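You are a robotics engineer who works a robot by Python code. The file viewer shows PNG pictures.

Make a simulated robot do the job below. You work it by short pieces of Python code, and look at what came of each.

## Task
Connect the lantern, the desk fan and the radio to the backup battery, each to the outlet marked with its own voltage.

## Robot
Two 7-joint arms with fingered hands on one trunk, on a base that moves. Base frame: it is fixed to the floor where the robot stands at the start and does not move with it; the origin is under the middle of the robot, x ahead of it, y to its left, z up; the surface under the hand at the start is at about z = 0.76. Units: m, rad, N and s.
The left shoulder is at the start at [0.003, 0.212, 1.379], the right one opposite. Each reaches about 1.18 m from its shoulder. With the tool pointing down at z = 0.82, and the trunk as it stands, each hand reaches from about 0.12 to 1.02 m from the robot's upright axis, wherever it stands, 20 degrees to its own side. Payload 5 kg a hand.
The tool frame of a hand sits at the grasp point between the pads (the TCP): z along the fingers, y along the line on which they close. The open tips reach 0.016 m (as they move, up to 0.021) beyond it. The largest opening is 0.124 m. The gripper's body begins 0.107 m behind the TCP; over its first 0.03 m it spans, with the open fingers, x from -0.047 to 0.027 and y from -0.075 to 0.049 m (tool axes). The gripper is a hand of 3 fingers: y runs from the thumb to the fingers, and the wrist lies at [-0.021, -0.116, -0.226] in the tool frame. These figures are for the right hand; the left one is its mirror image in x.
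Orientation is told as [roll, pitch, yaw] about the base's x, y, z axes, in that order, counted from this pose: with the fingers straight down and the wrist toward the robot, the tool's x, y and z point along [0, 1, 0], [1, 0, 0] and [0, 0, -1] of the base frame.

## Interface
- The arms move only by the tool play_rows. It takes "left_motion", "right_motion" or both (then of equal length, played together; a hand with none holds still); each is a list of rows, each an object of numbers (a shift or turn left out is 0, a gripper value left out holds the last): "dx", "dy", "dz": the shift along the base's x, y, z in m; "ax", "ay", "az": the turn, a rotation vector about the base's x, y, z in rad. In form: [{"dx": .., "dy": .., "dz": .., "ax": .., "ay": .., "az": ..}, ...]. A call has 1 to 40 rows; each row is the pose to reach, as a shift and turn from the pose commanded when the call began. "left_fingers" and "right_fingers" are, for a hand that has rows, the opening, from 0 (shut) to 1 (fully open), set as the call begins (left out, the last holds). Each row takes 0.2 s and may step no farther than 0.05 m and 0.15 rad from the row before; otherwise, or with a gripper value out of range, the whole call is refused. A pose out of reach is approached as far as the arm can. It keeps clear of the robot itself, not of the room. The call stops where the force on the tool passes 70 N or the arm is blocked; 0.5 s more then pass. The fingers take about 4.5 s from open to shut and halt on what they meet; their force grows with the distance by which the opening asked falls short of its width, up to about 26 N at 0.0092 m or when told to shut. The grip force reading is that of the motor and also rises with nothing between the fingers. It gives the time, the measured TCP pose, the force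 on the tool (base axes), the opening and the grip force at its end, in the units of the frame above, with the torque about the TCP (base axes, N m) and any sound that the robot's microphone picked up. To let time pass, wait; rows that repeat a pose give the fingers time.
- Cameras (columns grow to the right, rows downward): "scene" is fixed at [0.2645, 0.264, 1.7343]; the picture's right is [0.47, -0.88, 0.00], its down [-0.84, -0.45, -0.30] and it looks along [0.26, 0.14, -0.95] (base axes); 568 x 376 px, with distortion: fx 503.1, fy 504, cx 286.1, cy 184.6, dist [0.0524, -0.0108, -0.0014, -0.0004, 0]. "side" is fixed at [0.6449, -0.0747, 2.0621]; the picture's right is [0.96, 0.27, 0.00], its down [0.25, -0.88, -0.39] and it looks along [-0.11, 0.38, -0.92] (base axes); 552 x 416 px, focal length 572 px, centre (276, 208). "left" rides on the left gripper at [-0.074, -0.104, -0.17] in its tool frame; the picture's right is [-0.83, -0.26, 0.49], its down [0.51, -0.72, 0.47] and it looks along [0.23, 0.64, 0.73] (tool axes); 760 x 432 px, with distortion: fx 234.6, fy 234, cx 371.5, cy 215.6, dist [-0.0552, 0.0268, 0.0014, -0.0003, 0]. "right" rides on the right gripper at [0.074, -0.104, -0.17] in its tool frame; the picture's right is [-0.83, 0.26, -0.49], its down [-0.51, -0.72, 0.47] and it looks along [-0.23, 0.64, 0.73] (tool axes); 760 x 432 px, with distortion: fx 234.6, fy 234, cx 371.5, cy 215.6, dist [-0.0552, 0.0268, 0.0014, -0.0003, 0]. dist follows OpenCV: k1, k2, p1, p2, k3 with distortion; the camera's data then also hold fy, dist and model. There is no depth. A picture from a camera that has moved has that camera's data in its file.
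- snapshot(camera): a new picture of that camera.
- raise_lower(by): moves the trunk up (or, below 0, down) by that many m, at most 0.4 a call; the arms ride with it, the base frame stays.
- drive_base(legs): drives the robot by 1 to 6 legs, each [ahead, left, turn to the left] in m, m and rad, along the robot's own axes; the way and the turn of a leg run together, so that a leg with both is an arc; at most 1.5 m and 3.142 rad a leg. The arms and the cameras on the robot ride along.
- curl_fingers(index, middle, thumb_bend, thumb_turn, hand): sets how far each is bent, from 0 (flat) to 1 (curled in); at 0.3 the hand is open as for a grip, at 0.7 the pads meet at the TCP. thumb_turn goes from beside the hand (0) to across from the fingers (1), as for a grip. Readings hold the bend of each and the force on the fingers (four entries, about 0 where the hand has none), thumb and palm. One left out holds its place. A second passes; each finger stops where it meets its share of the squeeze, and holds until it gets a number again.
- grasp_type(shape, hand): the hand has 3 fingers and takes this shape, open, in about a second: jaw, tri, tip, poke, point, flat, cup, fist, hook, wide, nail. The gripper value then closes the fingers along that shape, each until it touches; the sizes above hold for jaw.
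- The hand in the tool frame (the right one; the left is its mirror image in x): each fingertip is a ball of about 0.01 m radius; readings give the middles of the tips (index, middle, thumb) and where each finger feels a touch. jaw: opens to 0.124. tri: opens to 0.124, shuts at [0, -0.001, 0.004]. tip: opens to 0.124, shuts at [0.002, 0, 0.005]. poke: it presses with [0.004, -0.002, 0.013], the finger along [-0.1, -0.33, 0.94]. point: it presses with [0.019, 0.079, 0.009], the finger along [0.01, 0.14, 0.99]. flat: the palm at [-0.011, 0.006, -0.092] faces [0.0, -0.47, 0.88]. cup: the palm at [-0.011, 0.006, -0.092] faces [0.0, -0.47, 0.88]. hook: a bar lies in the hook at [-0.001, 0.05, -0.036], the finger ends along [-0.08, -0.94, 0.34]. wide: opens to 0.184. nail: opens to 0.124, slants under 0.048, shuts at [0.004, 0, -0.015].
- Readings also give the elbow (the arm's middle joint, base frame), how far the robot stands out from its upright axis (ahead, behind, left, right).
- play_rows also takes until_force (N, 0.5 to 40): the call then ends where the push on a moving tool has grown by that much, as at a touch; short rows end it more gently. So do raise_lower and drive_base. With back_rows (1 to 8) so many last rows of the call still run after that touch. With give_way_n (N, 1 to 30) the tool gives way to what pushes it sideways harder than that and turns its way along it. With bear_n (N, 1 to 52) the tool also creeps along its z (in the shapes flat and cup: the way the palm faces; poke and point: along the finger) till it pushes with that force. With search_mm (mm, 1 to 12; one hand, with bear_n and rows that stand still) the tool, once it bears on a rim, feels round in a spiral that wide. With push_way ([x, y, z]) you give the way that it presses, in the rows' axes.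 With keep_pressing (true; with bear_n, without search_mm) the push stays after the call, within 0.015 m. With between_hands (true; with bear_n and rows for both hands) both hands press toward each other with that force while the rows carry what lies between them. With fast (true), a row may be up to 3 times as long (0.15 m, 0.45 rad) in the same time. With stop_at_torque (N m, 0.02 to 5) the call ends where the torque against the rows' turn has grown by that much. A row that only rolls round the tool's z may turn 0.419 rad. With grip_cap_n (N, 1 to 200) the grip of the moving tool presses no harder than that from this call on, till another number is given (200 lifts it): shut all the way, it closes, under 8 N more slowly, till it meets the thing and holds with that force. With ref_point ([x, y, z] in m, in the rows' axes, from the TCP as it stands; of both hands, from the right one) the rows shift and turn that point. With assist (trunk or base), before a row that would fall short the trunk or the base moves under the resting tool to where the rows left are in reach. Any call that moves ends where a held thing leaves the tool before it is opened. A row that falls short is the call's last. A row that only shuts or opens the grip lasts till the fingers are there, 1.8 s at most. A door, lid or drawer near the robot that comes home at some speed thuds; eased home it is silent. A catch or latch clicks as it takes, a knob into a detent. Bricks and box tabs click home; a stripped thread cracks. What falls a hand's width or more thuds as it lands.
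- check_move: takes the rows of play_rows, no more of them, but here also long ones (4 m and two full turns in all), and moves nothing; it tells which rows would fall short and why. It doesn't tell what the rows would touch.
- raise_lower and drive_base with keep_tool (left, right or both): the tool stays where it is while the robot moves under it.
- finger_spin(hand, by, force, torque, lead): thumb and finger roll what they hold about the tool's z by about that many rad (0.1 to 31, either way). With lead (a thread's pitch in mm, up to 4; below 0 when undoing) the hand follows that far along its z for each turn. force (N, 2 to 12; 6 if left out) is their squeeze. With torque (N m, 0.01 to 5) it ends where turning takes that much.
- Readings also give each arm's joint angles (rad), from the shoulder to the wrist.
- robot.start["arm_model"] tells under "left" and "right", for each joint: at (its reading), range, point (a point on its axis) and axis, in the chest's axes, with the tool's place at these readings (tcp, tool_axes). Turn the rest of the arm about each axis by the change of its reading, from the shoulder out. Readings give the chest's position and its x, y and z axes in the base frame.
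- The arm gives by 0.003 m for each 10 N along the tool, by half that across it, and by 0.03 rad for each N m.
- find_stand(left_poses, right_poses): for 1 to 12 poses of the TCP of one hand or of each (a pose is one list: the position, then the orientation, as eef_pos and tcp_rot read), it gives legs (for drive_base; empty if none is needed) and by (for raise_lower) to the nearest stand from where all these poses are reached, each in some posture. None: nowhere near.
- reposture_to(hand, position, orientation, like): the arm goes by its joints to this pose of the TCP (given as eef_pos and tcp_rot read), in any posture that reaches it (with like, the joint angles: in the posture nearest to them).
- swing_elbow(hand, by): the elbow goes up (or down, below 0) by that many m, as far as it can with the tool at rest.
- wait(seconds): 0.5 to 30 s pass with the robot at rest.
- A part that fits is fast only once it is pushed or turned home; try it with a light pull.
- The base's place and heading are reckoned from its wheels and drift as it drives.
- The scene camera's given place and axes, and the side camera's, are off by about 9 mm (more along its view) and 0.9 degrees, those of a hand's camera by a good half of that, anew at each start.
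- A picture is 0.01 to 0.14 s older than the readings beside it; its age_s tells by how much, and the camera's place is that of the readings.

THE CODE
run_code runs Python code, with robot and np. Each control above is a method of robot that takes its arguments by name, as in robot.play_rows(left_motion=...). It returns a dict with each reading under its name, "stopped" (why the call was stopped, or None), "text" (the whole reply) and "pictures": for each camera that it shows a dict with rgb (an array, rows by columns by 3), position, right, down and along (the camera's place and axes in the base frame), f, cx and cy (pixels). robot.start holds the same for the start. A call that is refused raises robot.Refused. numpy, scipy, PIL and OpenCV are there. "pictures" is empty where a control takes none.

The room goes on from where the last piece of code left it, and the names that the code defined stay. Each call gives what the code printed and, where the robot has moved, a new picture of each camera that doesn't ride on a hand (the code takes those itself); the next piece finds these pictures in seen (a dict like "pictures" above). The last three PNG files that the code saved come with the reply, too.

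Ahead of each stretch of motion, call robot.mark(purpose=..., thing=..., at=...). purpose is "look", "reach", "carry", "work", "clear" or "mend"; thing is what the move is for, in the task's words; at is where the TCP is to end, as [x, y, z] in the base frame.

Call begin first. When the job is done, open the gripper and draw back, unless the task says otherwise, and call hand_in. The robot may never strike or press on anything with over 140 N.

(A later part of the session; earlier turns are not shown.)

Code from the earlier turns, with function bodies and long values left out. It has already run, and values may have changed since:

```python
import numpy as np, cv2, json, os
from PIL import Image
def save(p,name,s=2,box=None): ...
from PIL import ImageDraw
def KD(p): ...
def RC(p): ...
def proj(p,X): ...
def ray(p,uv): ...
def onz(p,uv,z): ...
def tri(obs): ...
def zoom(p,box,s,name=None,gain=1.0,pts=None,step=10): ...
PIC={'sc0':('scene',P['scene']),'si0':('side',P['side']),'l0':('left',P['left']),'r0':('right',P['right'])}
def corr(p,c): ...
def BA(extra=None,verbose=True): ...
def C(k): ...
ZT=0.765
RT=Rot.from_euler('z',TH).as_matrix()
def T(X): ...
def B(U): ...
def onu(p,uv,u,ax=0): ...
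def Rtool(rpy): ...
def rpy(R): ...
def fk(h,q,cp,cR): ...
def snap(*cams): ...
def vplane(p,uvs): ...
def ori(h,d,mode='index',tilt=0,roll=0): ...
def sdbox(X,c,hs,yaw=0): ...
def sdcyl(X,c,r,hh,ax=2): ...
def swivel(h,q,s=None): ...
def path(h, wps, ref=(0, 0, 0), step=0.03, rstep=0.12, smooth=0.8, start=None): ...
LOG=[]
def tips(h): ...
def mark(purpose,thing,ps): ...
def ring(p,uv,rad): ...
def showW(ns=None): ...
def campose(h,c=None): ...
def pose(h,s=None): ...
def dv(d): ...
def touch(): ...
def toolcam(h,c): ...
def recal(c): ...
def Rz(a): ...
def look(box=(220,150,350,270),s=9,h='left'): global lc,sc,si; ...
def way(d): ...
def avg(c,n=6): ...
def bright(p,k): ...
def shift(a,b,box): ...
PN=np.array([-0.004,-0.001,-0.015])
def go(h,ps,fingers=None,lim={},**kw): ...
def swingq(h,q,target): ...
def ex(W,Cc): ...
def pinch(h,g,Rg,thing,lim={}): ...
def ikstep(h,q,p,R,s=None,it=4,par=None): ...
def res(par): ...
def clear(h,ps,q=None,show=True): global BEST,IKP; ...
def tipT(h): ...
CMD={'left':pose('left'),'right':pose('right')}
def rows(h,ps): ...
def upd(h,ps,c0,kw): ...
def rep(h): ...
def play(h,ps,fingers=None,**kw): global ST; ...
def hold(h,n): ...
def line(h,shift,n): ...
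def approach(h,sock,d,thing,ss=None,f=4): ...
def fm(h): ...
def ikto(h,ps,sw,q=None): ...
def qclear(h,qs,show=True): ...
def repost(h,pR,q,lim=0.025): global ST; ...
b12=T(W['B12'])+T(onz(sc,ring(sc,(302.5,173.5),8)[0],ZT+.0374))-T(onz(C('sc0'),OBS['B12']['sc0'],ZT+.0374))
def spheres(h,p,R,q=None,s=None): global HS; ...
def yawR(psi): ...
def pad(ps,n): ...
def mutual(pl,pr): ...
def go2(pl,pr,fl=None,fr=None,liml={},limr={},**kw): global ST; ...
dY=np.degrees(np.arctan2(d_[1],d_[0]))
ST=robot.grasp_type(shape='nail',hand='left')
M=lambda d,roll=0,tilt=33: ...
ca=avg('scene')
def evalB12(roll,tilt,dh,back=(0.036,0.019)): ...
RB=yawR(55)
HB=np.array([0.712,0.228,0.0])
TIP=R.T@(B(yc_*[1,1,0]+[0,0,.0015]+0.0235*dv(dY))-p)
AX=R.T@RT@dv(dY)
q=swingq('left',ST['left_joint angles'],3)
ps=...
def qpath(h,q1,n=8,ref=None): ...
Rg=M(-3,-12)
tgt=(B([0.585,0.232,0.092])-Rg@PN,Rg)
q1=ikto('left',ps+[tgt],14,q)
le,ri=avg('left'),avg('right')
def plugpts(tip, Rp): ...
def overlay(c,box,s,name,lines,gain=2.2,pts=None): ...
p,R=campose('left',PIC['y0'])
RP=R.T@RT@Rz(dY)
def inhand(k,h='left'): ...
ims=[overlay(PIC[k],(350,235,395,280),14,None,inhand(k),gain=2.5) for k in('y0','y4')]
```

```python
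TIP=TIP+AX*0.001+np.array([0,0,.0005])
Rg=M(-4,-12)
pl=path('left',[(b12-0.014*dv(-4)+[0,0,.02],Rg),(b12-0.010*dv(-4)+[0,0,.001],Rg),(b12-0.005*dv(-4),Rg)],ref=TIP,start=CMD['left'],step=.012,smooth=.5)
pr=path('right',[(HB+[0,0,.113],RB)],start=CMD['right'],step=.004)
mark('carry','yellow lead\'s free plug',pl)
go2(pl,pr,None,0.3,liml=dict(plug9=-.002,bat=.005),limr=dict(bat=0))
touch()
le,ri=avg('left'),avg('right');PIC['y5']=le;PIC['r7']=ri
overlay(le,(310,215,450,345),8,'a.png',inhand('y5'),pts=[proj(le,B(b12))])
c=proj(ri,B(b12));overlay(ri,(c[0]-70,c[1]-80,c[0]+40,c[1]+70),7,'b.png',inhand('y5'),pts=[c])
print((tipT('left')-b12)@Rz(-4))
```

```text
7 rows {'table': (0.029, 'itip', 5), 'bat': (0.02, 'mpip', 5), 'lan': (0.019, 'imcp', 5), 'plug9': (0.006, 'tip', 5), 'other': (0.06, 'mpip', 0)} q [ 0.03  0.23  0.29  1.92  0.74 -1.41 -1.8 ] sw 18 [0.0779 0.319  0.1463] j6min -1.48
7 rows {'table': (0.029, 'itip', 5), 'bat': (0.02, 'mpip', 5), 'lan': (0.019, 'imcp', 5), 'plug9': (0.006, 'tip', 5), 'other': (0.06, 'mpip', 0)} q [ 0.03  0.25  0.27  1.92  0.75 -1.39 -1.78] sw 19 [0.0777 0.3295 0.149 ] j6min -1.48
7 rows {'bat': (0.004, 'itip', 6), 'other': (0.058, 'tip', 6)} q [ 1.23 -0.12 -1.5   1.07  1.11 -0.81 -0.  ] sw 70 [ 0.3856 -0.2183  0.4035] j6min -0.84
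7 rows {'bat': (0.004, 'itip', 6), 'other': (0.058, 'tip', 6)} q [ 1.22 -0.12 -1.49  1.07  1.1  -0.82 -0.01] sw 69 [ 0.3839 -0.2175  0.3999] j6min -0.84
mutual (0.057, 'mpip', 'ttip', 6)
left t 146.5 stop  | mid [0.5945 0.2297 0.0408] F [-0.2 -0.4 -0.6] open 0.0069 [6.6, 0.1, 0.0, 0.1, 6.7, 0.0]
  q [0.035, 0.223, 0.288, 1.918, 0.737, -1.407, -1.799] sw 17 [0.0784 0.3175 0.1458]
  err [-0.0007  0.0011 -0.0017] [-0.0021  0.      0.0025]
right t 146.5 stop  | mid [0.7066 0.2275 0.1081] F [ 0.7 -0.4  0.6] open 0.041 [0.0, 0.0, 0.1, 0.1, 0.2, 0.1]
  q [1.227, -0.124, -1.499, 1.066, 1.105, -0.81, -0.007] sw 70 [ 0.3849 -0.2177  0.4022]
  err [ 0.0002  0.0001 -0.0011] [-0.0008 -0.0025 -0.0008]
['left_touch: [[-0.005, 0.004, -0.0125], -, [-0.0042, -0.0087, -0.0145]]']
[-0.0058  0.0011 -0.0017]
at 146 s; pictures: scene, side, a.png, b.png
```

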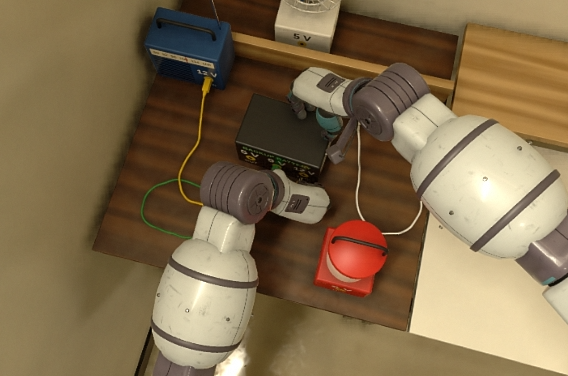

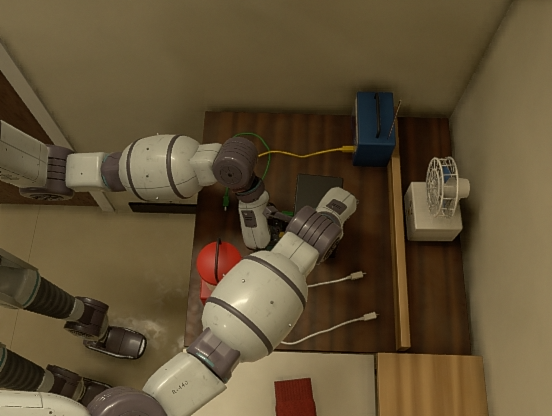

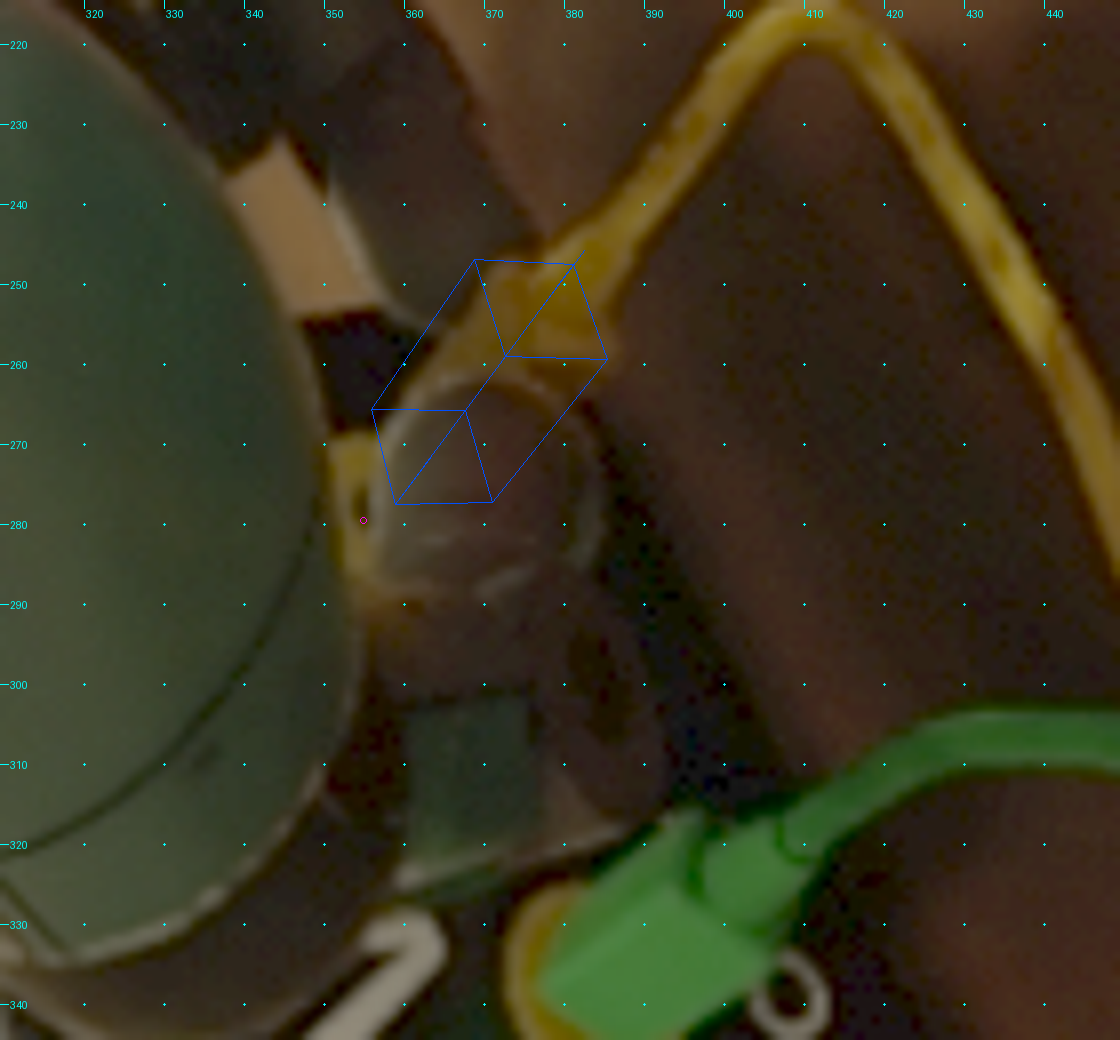

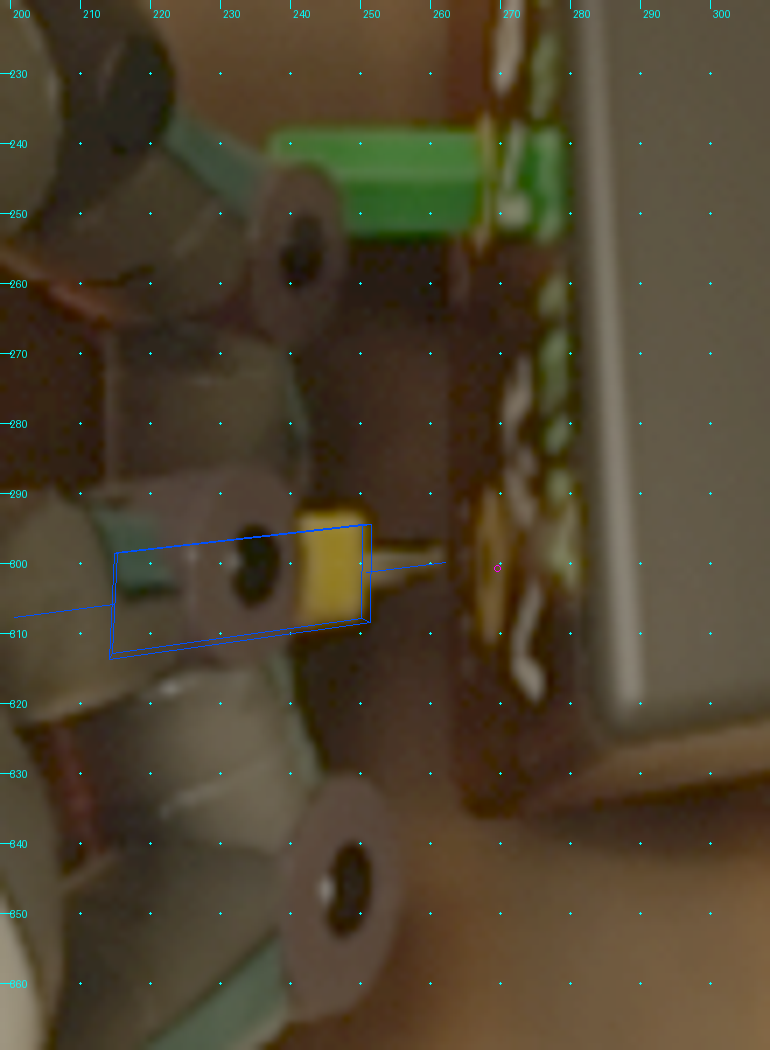

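```python
ps=line('right',[0,0,-.012],5);mark('reach','backup battery',ps);play('right',ps,until_force=4);touch()
ps=hold('right',2);mark('work','backup battery',ps);play('right',ps,bear_n=18,keep_pressing=True);touch()
sock=b12+np.array([0,-.0007,.0008])
e=approach('left',sock,-4,'yellow plug into the 12 V outlet',ss=[-.004,-.002,-.0005,.001,.0025,.004,.006,.008,.010],f=3.5)
le,ri=avg('left'),avg('right');PIC['y6']=le;PIC['r8']=ri
overlay(le,(310,215,450,345),8,'a.png',inhand('y6'),pts=[proj(le,B(b12))])
c=proj(ri,B(b12));zoom(ri,(c[0]-70,c[1]-80,c[0]+40,c[1]+70),7,'b.png',gain=2.2,pts=[c]);fm('left');print(ST['right_force'])
```

```text
right t 147.4 stop stopped in row 1 (right hand): the held thing left the tool; the commanded  | mid [0.7083 0.2296 0.1085] F [-0.2  0.   0. ] open 0.0384 [0.1, 0.0, 0.0, 0.0, 0.1, 0.0]
  q [1.227, -0.124, -1.499, 1.068, 1.103, -0.813, -0.005] sw 70 [ 0.3853 -0.2177  0.4018]
  err [0.0004 0.0002 0.0113] [-0.0012 -0.0012 -0.0008]
['left_touch: [[-0.0056, 0.0044, -0.0133], -, [-0.0039, -0.0094, -0.0147]]']
right t 148.3 stop  | mid [0.7074 0.2289 0.1084] F [ 1.  -3.3 19.7] open 0.0388 [6.7, 0.0, 0.0, 0.0, 12.8, 0.0]
  q [1.223, -0.131, -1.496, 1.054, 1.11, -0.813, -0.016] sw 70 [ 0.3815 -0.2142  0.405 ]
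  err [-0.0011 -0.0001  0.0003] [ 0.0007  0.002  -0.0012]
['left_touch: [[-0.0049, 0.0042, -0.0132], -, [-0.0045, -0.0093, -0.0139]]', 'right_touch: [[0.0134, 0.0289, 0.0159], -, [0.0041, -0.0347, 0.0157]]']
left t 150.7 stop stopped in row 9 (left hand): the force on the tool changed by as much as w | mid [0.6044 0.227  0.0436] F [1.  0.  0.7] open 0.0064 [11.2, 0.0, 0.0, 0.1, 10.9, 0.1]
  q [0.056, 0.232, 0.279, 1.899, 0.737, -1.405, -1.794] sw 17 [0.0867 0.3189 0.1503]
  err [-0.0058  0.0007  0.0002] [-0.0023 -0.0022  0.0032]
['left_touch: [[-0.0027, 0.0048, -0.0098], -, [-0.0032, -0.008, -0.0119]]', 'right_touch: [[0.0143, 0.0289, 0.0174], -, [0.0065, -0.0332, 0.0157]]']
depth,lat,z [0.0042 0.0004 0.0003]
tool F,M [ 1.2304 -0.2568  0.0134] [-0.0119  0.0041 -0.021 ]
[1.3, -2.9, 18.9]
at 151 s; pictures: scene, side, a.png, b.png
```

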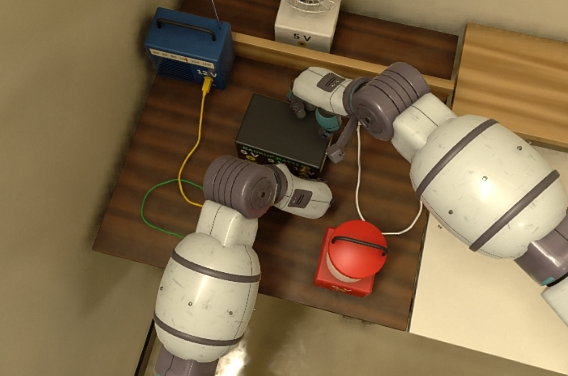

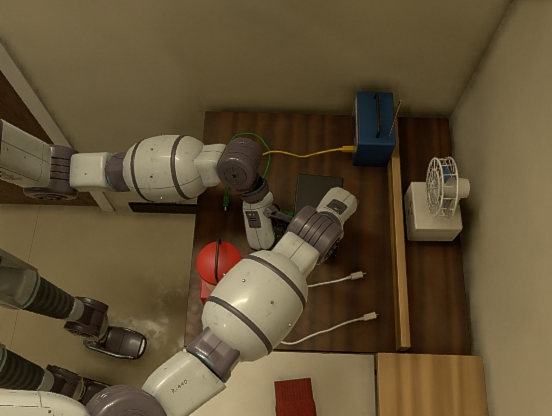

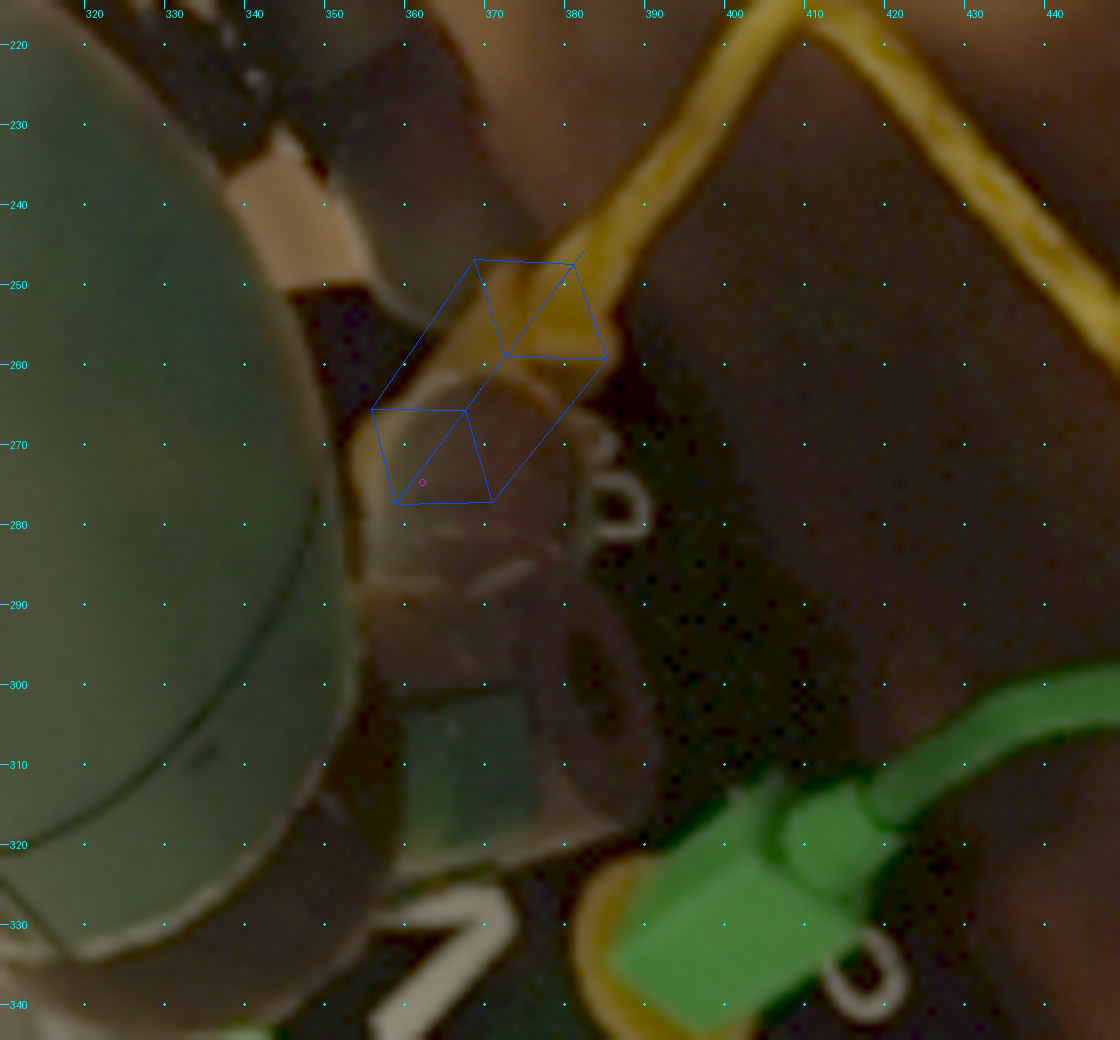

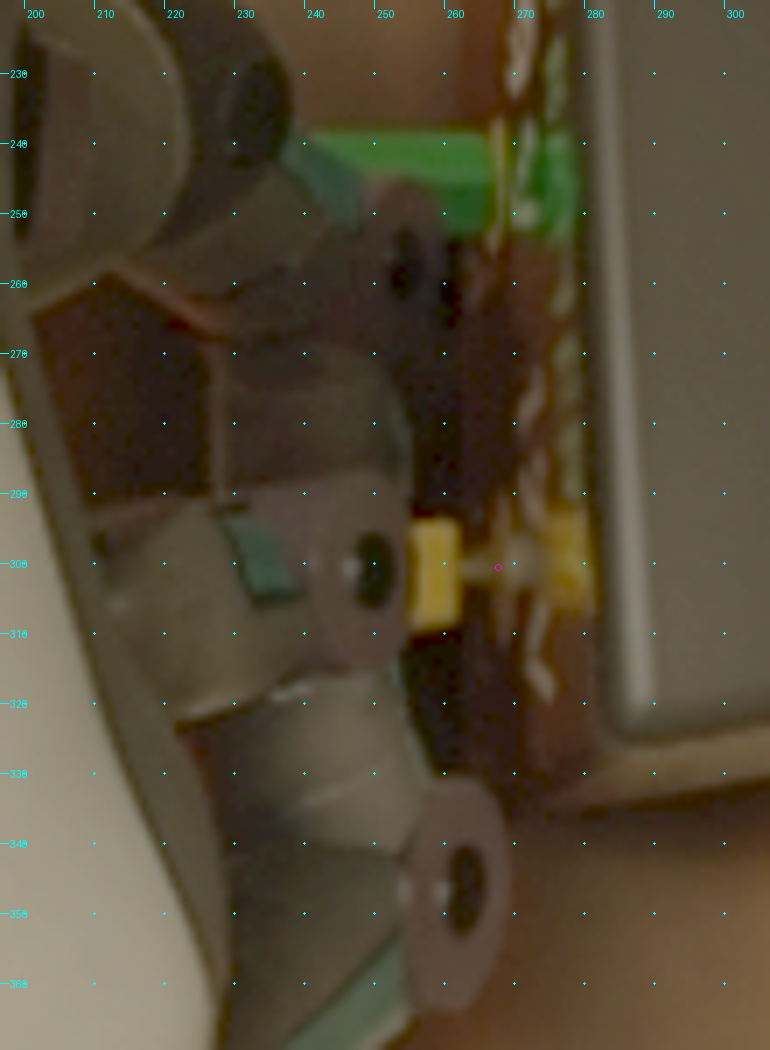

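```python
ps=hold('left',2);robot.mark(purpose='work',thing='yellow plug into the 12 V outlet',at=[float(x) for x in CMD['left'][0]+0.0055*np.array(way(-4))])
play('left',ps,0.0,grip_cap_n=24,bear_n=12,push_way=way(-4));touch();print((tipT('left')-sock)@Rz(-4),ST['left_finger_force'],ST['right_force'])
le,ri=avg('left'),avg('right');PIC['y7']=le;PIC['r9']=ri
overlay(le,(310,215,450,345),8,'a.png',inhand('y7'),pts=[proj(le,B(b12))])
c=proj(ri,B(b12));zoom(ri,(c[0]-70,c[1]-80,c[0]+40,c[1]+70),7,'b.png',gain=2.2,pts=[c]);fm('left')
```

```text
left t 151.6 stop  | mid [0.6073 0.2258 0.0448] F [-6.2  0.3  1.1] open 0.0068 [17.8, 0.1, 0.1, 0.0, 18.1, 0.0]
  q [0.065, 0.236, 0.276, 1.892, 0.737, -1.407, -1.791] sw 17 [0.0907 0.3199 0.1506]
  err [ 0.0044 -0.0003  0.0017] [-0.0019 -0.0019  0.0032]
['left_touch: [[-0.0043, 0.0043, -0.0098], -, [-0.004, -0.0085, -0.0122]]', 'right_touch: [[0.0126, 0.0294, 0.0155], -, [0.0038, -0.0343, 0.0163]]']
[0.0086 0.     0.0017] 24.1 [-0.8, -1.2, 16.9]
tool F,M [-4.6085 -0.1426 -4.3129] [-0.0051  0.0443 -0.0266]
at 152 s; pictures: scene, side, a.png, b.png
```

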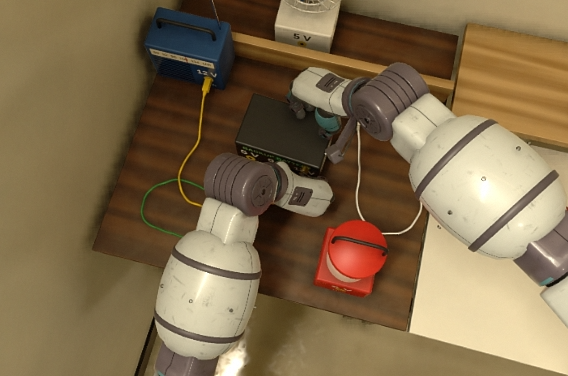

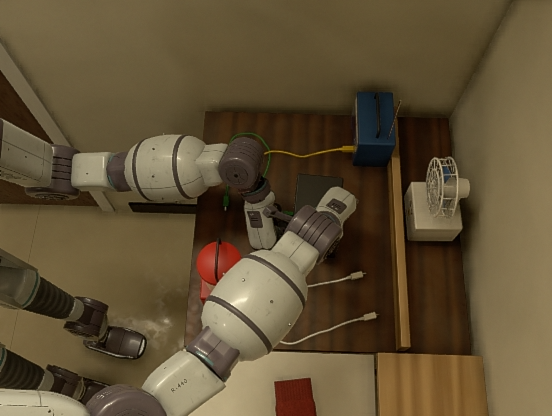

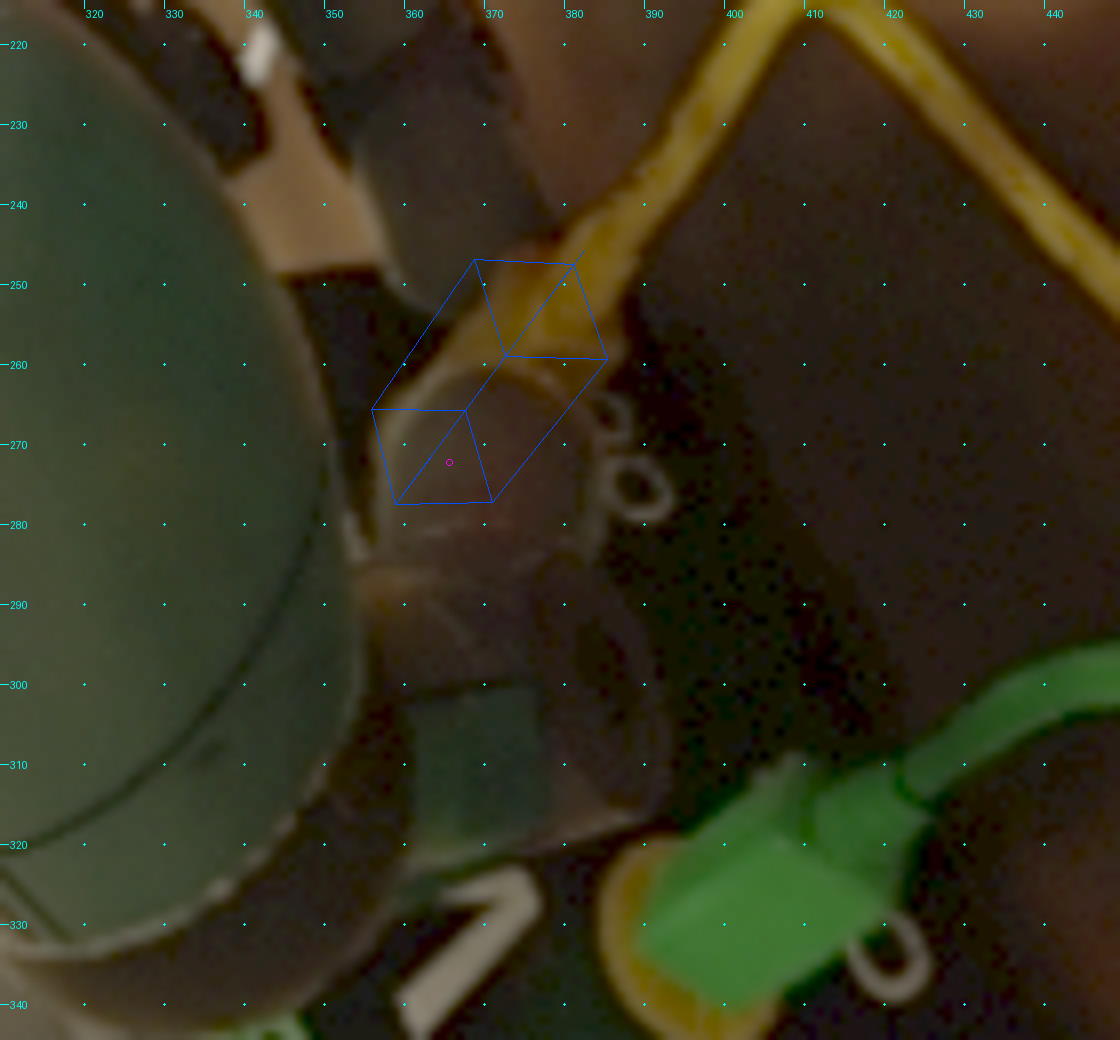

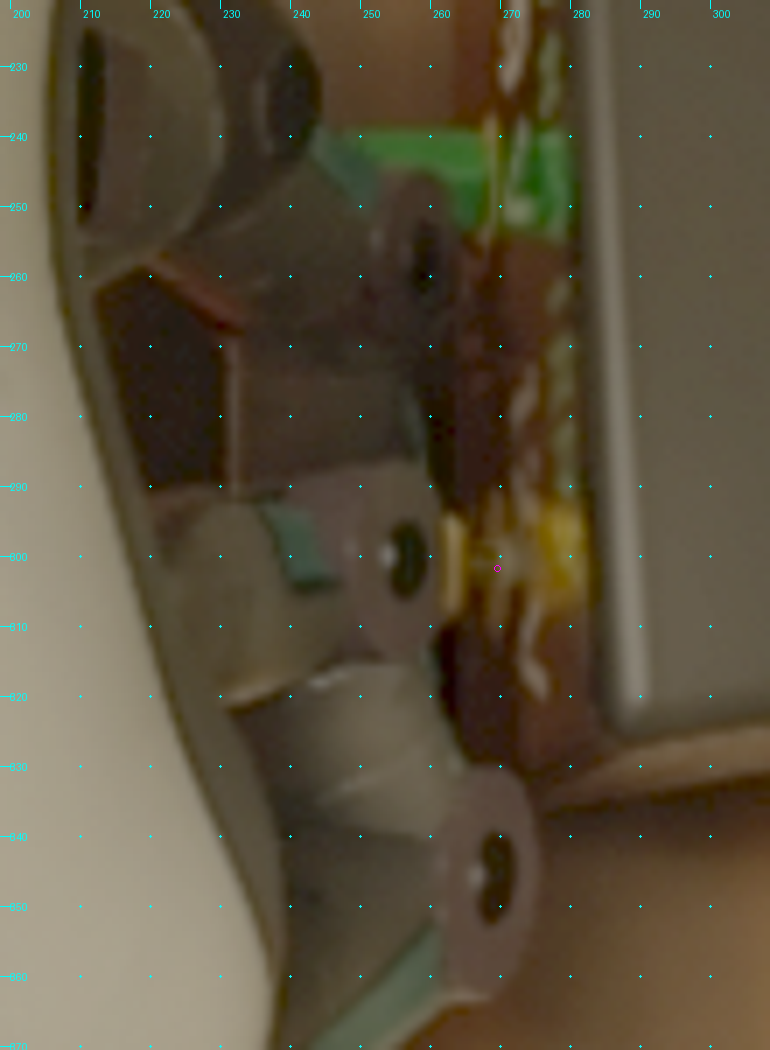

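```python
ps=line('left',[0,0,-.0008],2);ps=ps+[ps[-1]]*4
play('left',ps,bear_n=13,push_way=way(-4));touch();print((tipT('left')-sock)@Rz(-4),ST['left_finger_force'],ST['right_force'])
le,ri=avg('left'),avg('right');PIC['y8']=le;PIC['r10']=ri
overlay(le,(310,215,450,345),8,'a.png',inhand('y8'),pts=[proj(le,B(b12))])
c=proj(ri,B(b12));zoom(ri,(c[0]-70,c[1]-80,c[0]+40,c[1]+70),7,'b.png',gain=2.2,pts=[c]);fm('left')
```

```text
left t 153.3 stop  | mid [0.612  0.2261 0.0434] F [-8.6  0.1  1.2] open 0.0065 [22.4, 0.0, 0.1, 0.0, 22.2, 0.0]
  q [0.07, 0.237, 0.274, 1.885, 0.738, -1.405, -1.792] sw 17 [0.0937 0.3196 0.1492]
  err [0.0019 0.0002 0.0017] [-0.0001 -0.0026  0.0006]
['left_touch: [[-0.0024, 0.0047, -0.009], -, [-0.0026, -0.0074, -0.0102]]', 'right_touch: [[0.0133, 0.0297, 0.0163], -, [0.0053, -0.0336, 0.0154]]']
[0.0122 0.0004 0.0009] 24.2 [0.4, -2.4, 18.9]
tool F,M [-6.5216  0.2211 -5.781 ] [ 0.018   0.0265 -0.0193]
at 153 s; pictures: scene, side, a.png, b.png
```

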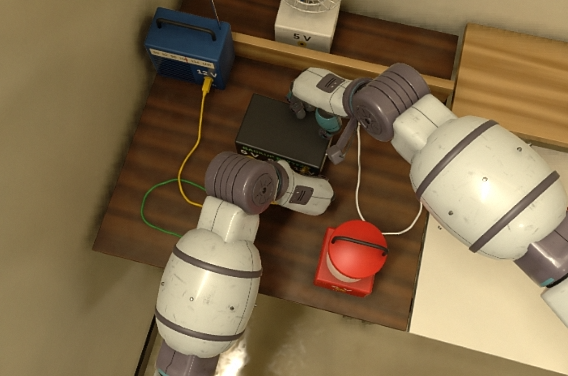

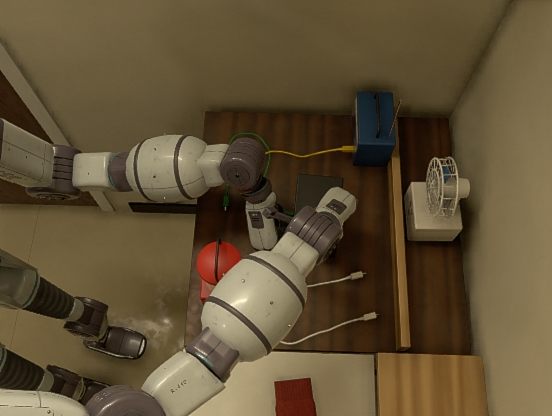

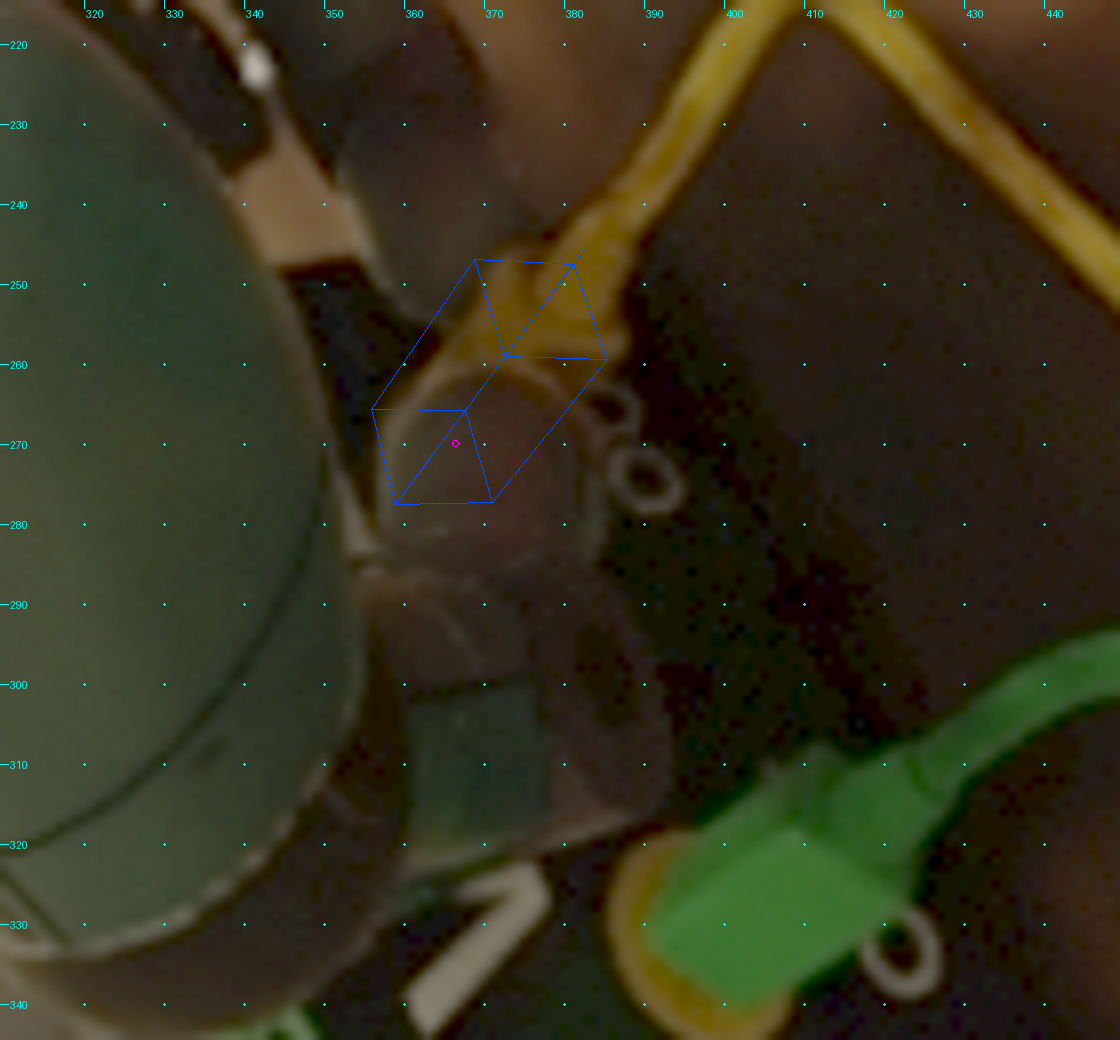

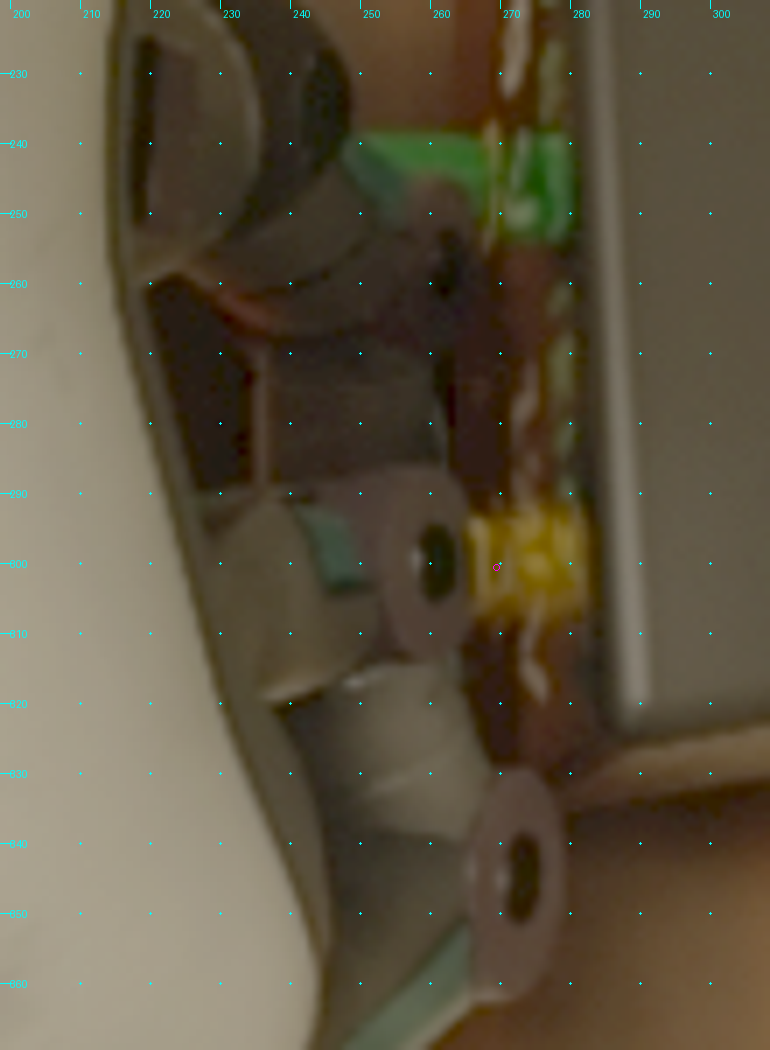

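```python
print([ (s1['time'],[l for l in s1['text'].split('\n') if 'heard' in l]) for h,s0,ps_,s1 in LOG if 'heard' in s1['text']])
play('left',hold('left',6),bear_n=14,push_way=way(-4));touch();print((tipT('left')-sock)@Rz(-4),ST['left_finger_force'],ST['right_force'])
le,ri=avg('left'),avg('right');PIC['y9']=le;PIC['r11']=ri
overlay(le,(310,215,450,345),8,'a.png',inhand('y9'),pts=[proj(le,B(b12))])
c=proj(ri,B(b12));zoom(ri,(c[0]-70,c[1]-80,c[0]+40,c[1]+70),7,'b.png',gain=2.2,pts=[c]);fm('left')
```

```text
[(87.1, ['heard: snap']), (97.7, ['heard: snap'])]
left t 154.7 stop  | mid [0.6134 0.2257 0.0449] F [-13.5   1.7   1. ] open 0.0067 [22.5, 0.0, 0.0, 0.1, 23.7, 0.0]
  q [0.075, 0.239, 0.271, 1.88, 0.737, -1.403, -1.791] sw 17 [0.0947 0.32   0.1503]
   ['heard: snap']
  err [-0.001   0.0001  0.0032] [-0.002  -0.0009  0.0012]
['left_touch: [[-0.0029, 0.0053, -0.0086], -, [-0.0021, -0.0084, -0.0092]]', 'right_touch: [[0.0144, 0.0293, 0.0157], -, [0.0039, -0.0332, 0.0157]]']
[0.0136 0.     0.0024] 23.5 [2.5, -0.9, 17.1]
tool F,M [-10.9305  -1.0074  -8.082 ] [ 0.0107  0.0767 -0.0244]
at 155 s; pictures: scene, side, a.png, b.png
```

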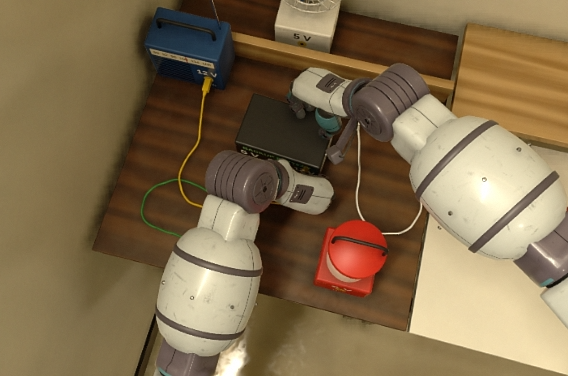

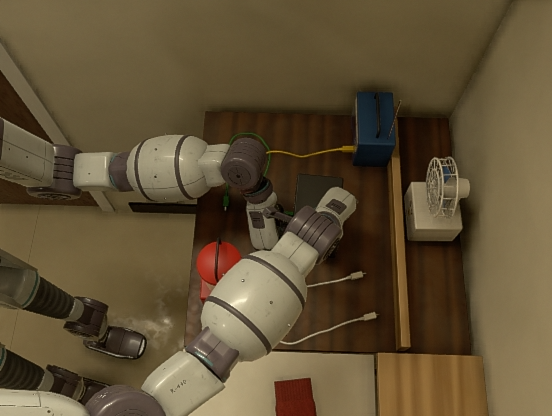

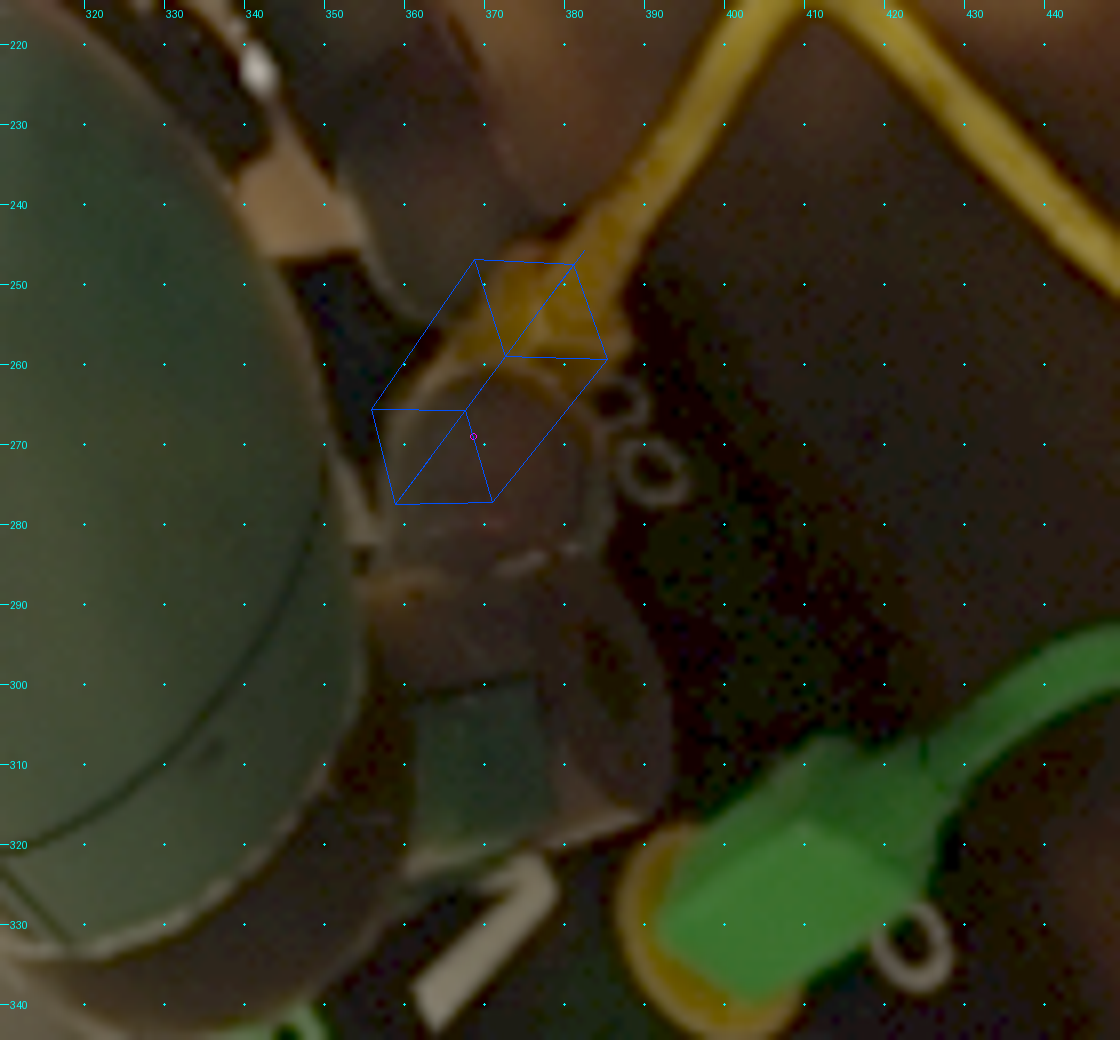

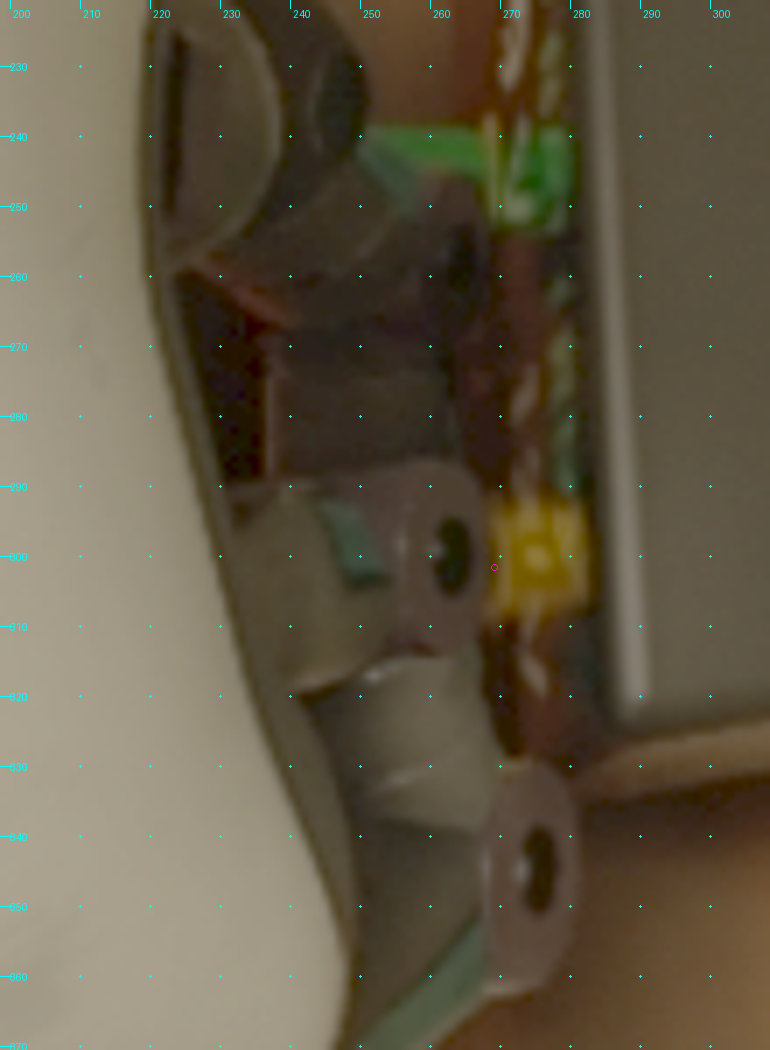

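```python
def nowF(h):
    L=[robot.snapshot(camera=h) for _ in range(5)]
    return np.mean([np.array(l[h+'_force'])@RT for l in L],0).round(1) if h+'_force' in L[0] else L[0]['text']
print(nowF('left'),nowF('right'));print(ST['text'][:400])
print((CMD['left'][0]-pose('left')[0])@RT)
```

```text
taken taken
time: 154.7
left_eef_pos: [0.5517, 0.3702, 0.7994]
left_tcp_rot: [0.577, 0.205, -1.395]
left_force: [-13.5, -1.6, 1.0]
left_mean force: [-10.87, -2.53, 1.0]
left_moment: [0.01, -0.08, 0.01]
left_opening: 0.0067
left_finger_force: 23.5
left_shape: nail
left_bend: [0.75, 1.0, 0.5, 1.0]
left_finger forces: [22.5, 0.0, 0.0, 0.1, 23.7, 0.0]
left_fingertips: [[-0.007, 0.0122, -0.0143], [0.0122, -0.0032,
[ 0.0038 -0.0003 -0.0032]
at 155 s; pictures: none, as the robot has not moved
```

```python
def pull(h,d,thing,first=.0035):
    ps=line(h,-first*dv(d),2);mark('work',thing,ps);play(h,ps)
    f=np.array(ST[h+'_force'])@np.array(way(d));print('axial',f)
    if f<2:
        ps=line(h,-min((3-f)*.00033,.004)*dv(d),1);play(h,ps);print('axial',np.array(ST[h+'_force'])@np.array(way(d)))
pull('left',-4,'light pull on the yellow plug');print((tipT('left')-sock)@Rz(-4))
ri=avg('right');c=proj(ri,B(b12));zoom(ri,(c[0]-70,c[1]-80,c[0]+40,c[1]+70),7,'b.png',gain=2.2,pts=[c])
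```

```text
left t 155.3 stop  | mid [0.6133 0.2257 0.0449] F [-6.   1.8  1.4] open 0.0061 [21.5, 0.1, 0.1, 0.1, 22.0, 0.0]
  q [0.072, 0.239, 0.271, 1.881, 0.737, -1.401, -1.791] sw 18 [0.0956 0.3203 0.1507]
  err [-0.0005  0.      0.0032] [-0.0024 -0.0027  0.0016]
axial -6.14982902804117
left t 156.0 stop  | mid [0.6118 0.2263 0.0431] F [0.9 1.7 1. ] open 0.0055 [16.8, 0.1, 0.0, 0.0, 17.5, 0.0]
  q [0.066, 0.239, 0.272, 1.885, 0.738, -1.4, -1.791] sw 18 [0.0931 0.3213 0.1492]
  err [ 0.0005 -0.0004  0.0017] [-0.0027 -0.0035  0.0011]
axial 0.7269093013683819
[ 0.0114 -0.0003  0.0008]
at 156 s; pictures: scene, side, b.png
```

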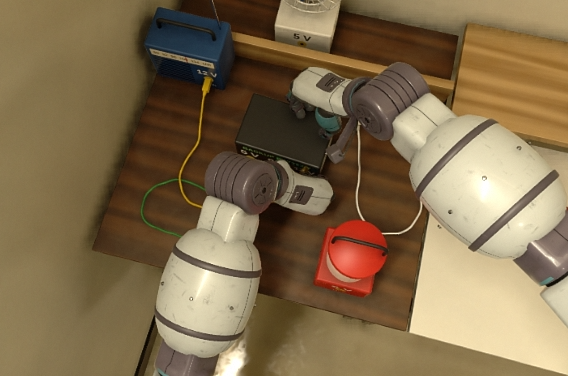

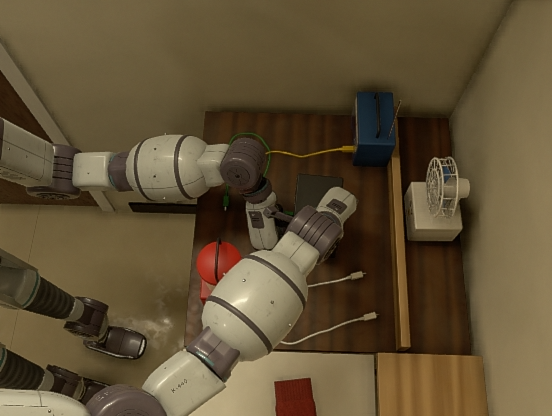

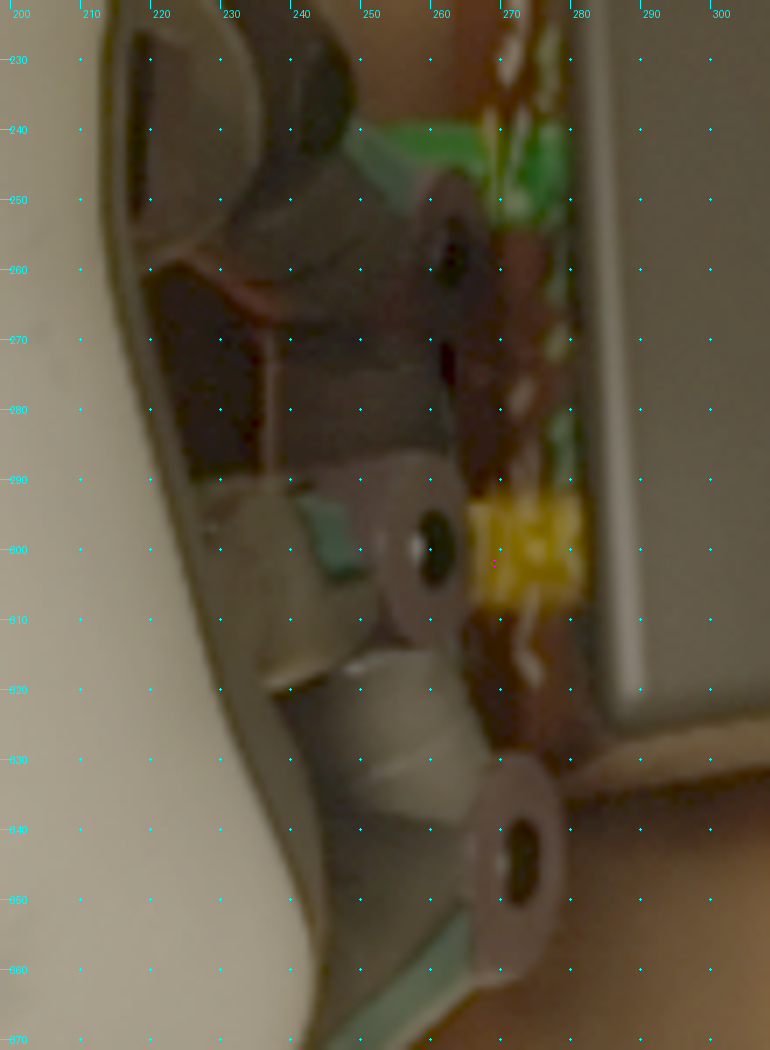

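```python
play('left',line('left',-.001*dv(-4),1));print('axial',np.array(ST['left_force'])@np.array(way(-4)))
ps=hold('left',3);mark('clear','yellow plug',ps);play('left',ps,0.17);touch()
ri=avg('right');PIC['r12']=ri
rail=[np.array([B([u,v,z]) for v in np.linspace(0,.42,12)]) for u,z in((.87,-.0045),(.87,.057),(.89,.057))]
def boxlines(c,h,yaw=0):
    c=np.array(c);L=[]
    P_=lambda a,b,z:B(c+Rz(yaw)@np.array([a*h[0],b*h[1],z*h[2]]))
    for z in(-1,1):L.append([P_(a,b,z) for a,b in((1,1),(1,-1),(-1,-1),(-1,1),(1,1))])
    for a,b in((1,1),(1,-1),(-1,-1),(-1,1)):L.append([P_(a,b,-1),P_(a,b,1)])
    return L
fanL=boxlines([.967,.2995,.0372],[.054,.058,.0417])
overlay(PIC['r4'],(320,60,460,180),8,'a.png',rail+fanL,gain=1.4)
overlay(ri,(330,60,640,432),3,'b.png',rail+fanL,gain=1.4)
overlay(ca,(230,0,380,90),7,'c.png',rail+fanL,gain=1.2)
print(PIC.keys())
```

```text
left t 156.7 stop  | mid [0.6101 0.2252 0.0429] F [-0.5 -0.8 -2.4] open 0.0054 [13.4, 0.1, 0.0, 0.0, 10.9, 0.1]
  q [0.065, 0.239, 0.272, 1.887, 0.738, -1.401, -1.791] sw 18 [0.0924 0.3215 0.1489]
  err [-0.0001 -0.0005  0.0008] [ 0.0002 -0.0017  0.0018]
axial -0.4531399232233685
left t 159.4 stop  | mid [0.6113 0.2239 0.0446] F [ 0.2 -0.  -0.5] open 0.0227 [0.0, 0.0, 0.1, 0.0, 0.0, 0.0]
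  q [0.065, 0.241, 0.272, 1.885, 0.74, -1.4, -1.791] sw 18 [0.0927 0.3225 0.1492]
  err [ 0.0012 -0.0004  0.0021] [-0.0027 -0.0019  0.0013]
['right_touch: [[0.0142, 0.0283, 0.017], -, [0.005, -0.0348, 0.0158]]']
dict_keys(['sc0', 'si0', 'l0', 'r0', 'l1', 'l2', 'l3', 'l4', 'l5', 'l6', 'l7', 'l8', 'l9', 'r1', 'r2', 'r3', 'r4', 'r5', 'y0', 'y1', 'y2', 'ys2', 'y3', 'y4', 'r6', 'y5', 'r7', 'y6', 'r8', 'y7', 'r9', 'y8', 'r10', 'y9', 'r11', 'r12'])
at 159 s; pictures: scene, side, a.png, b.png, c.png
```

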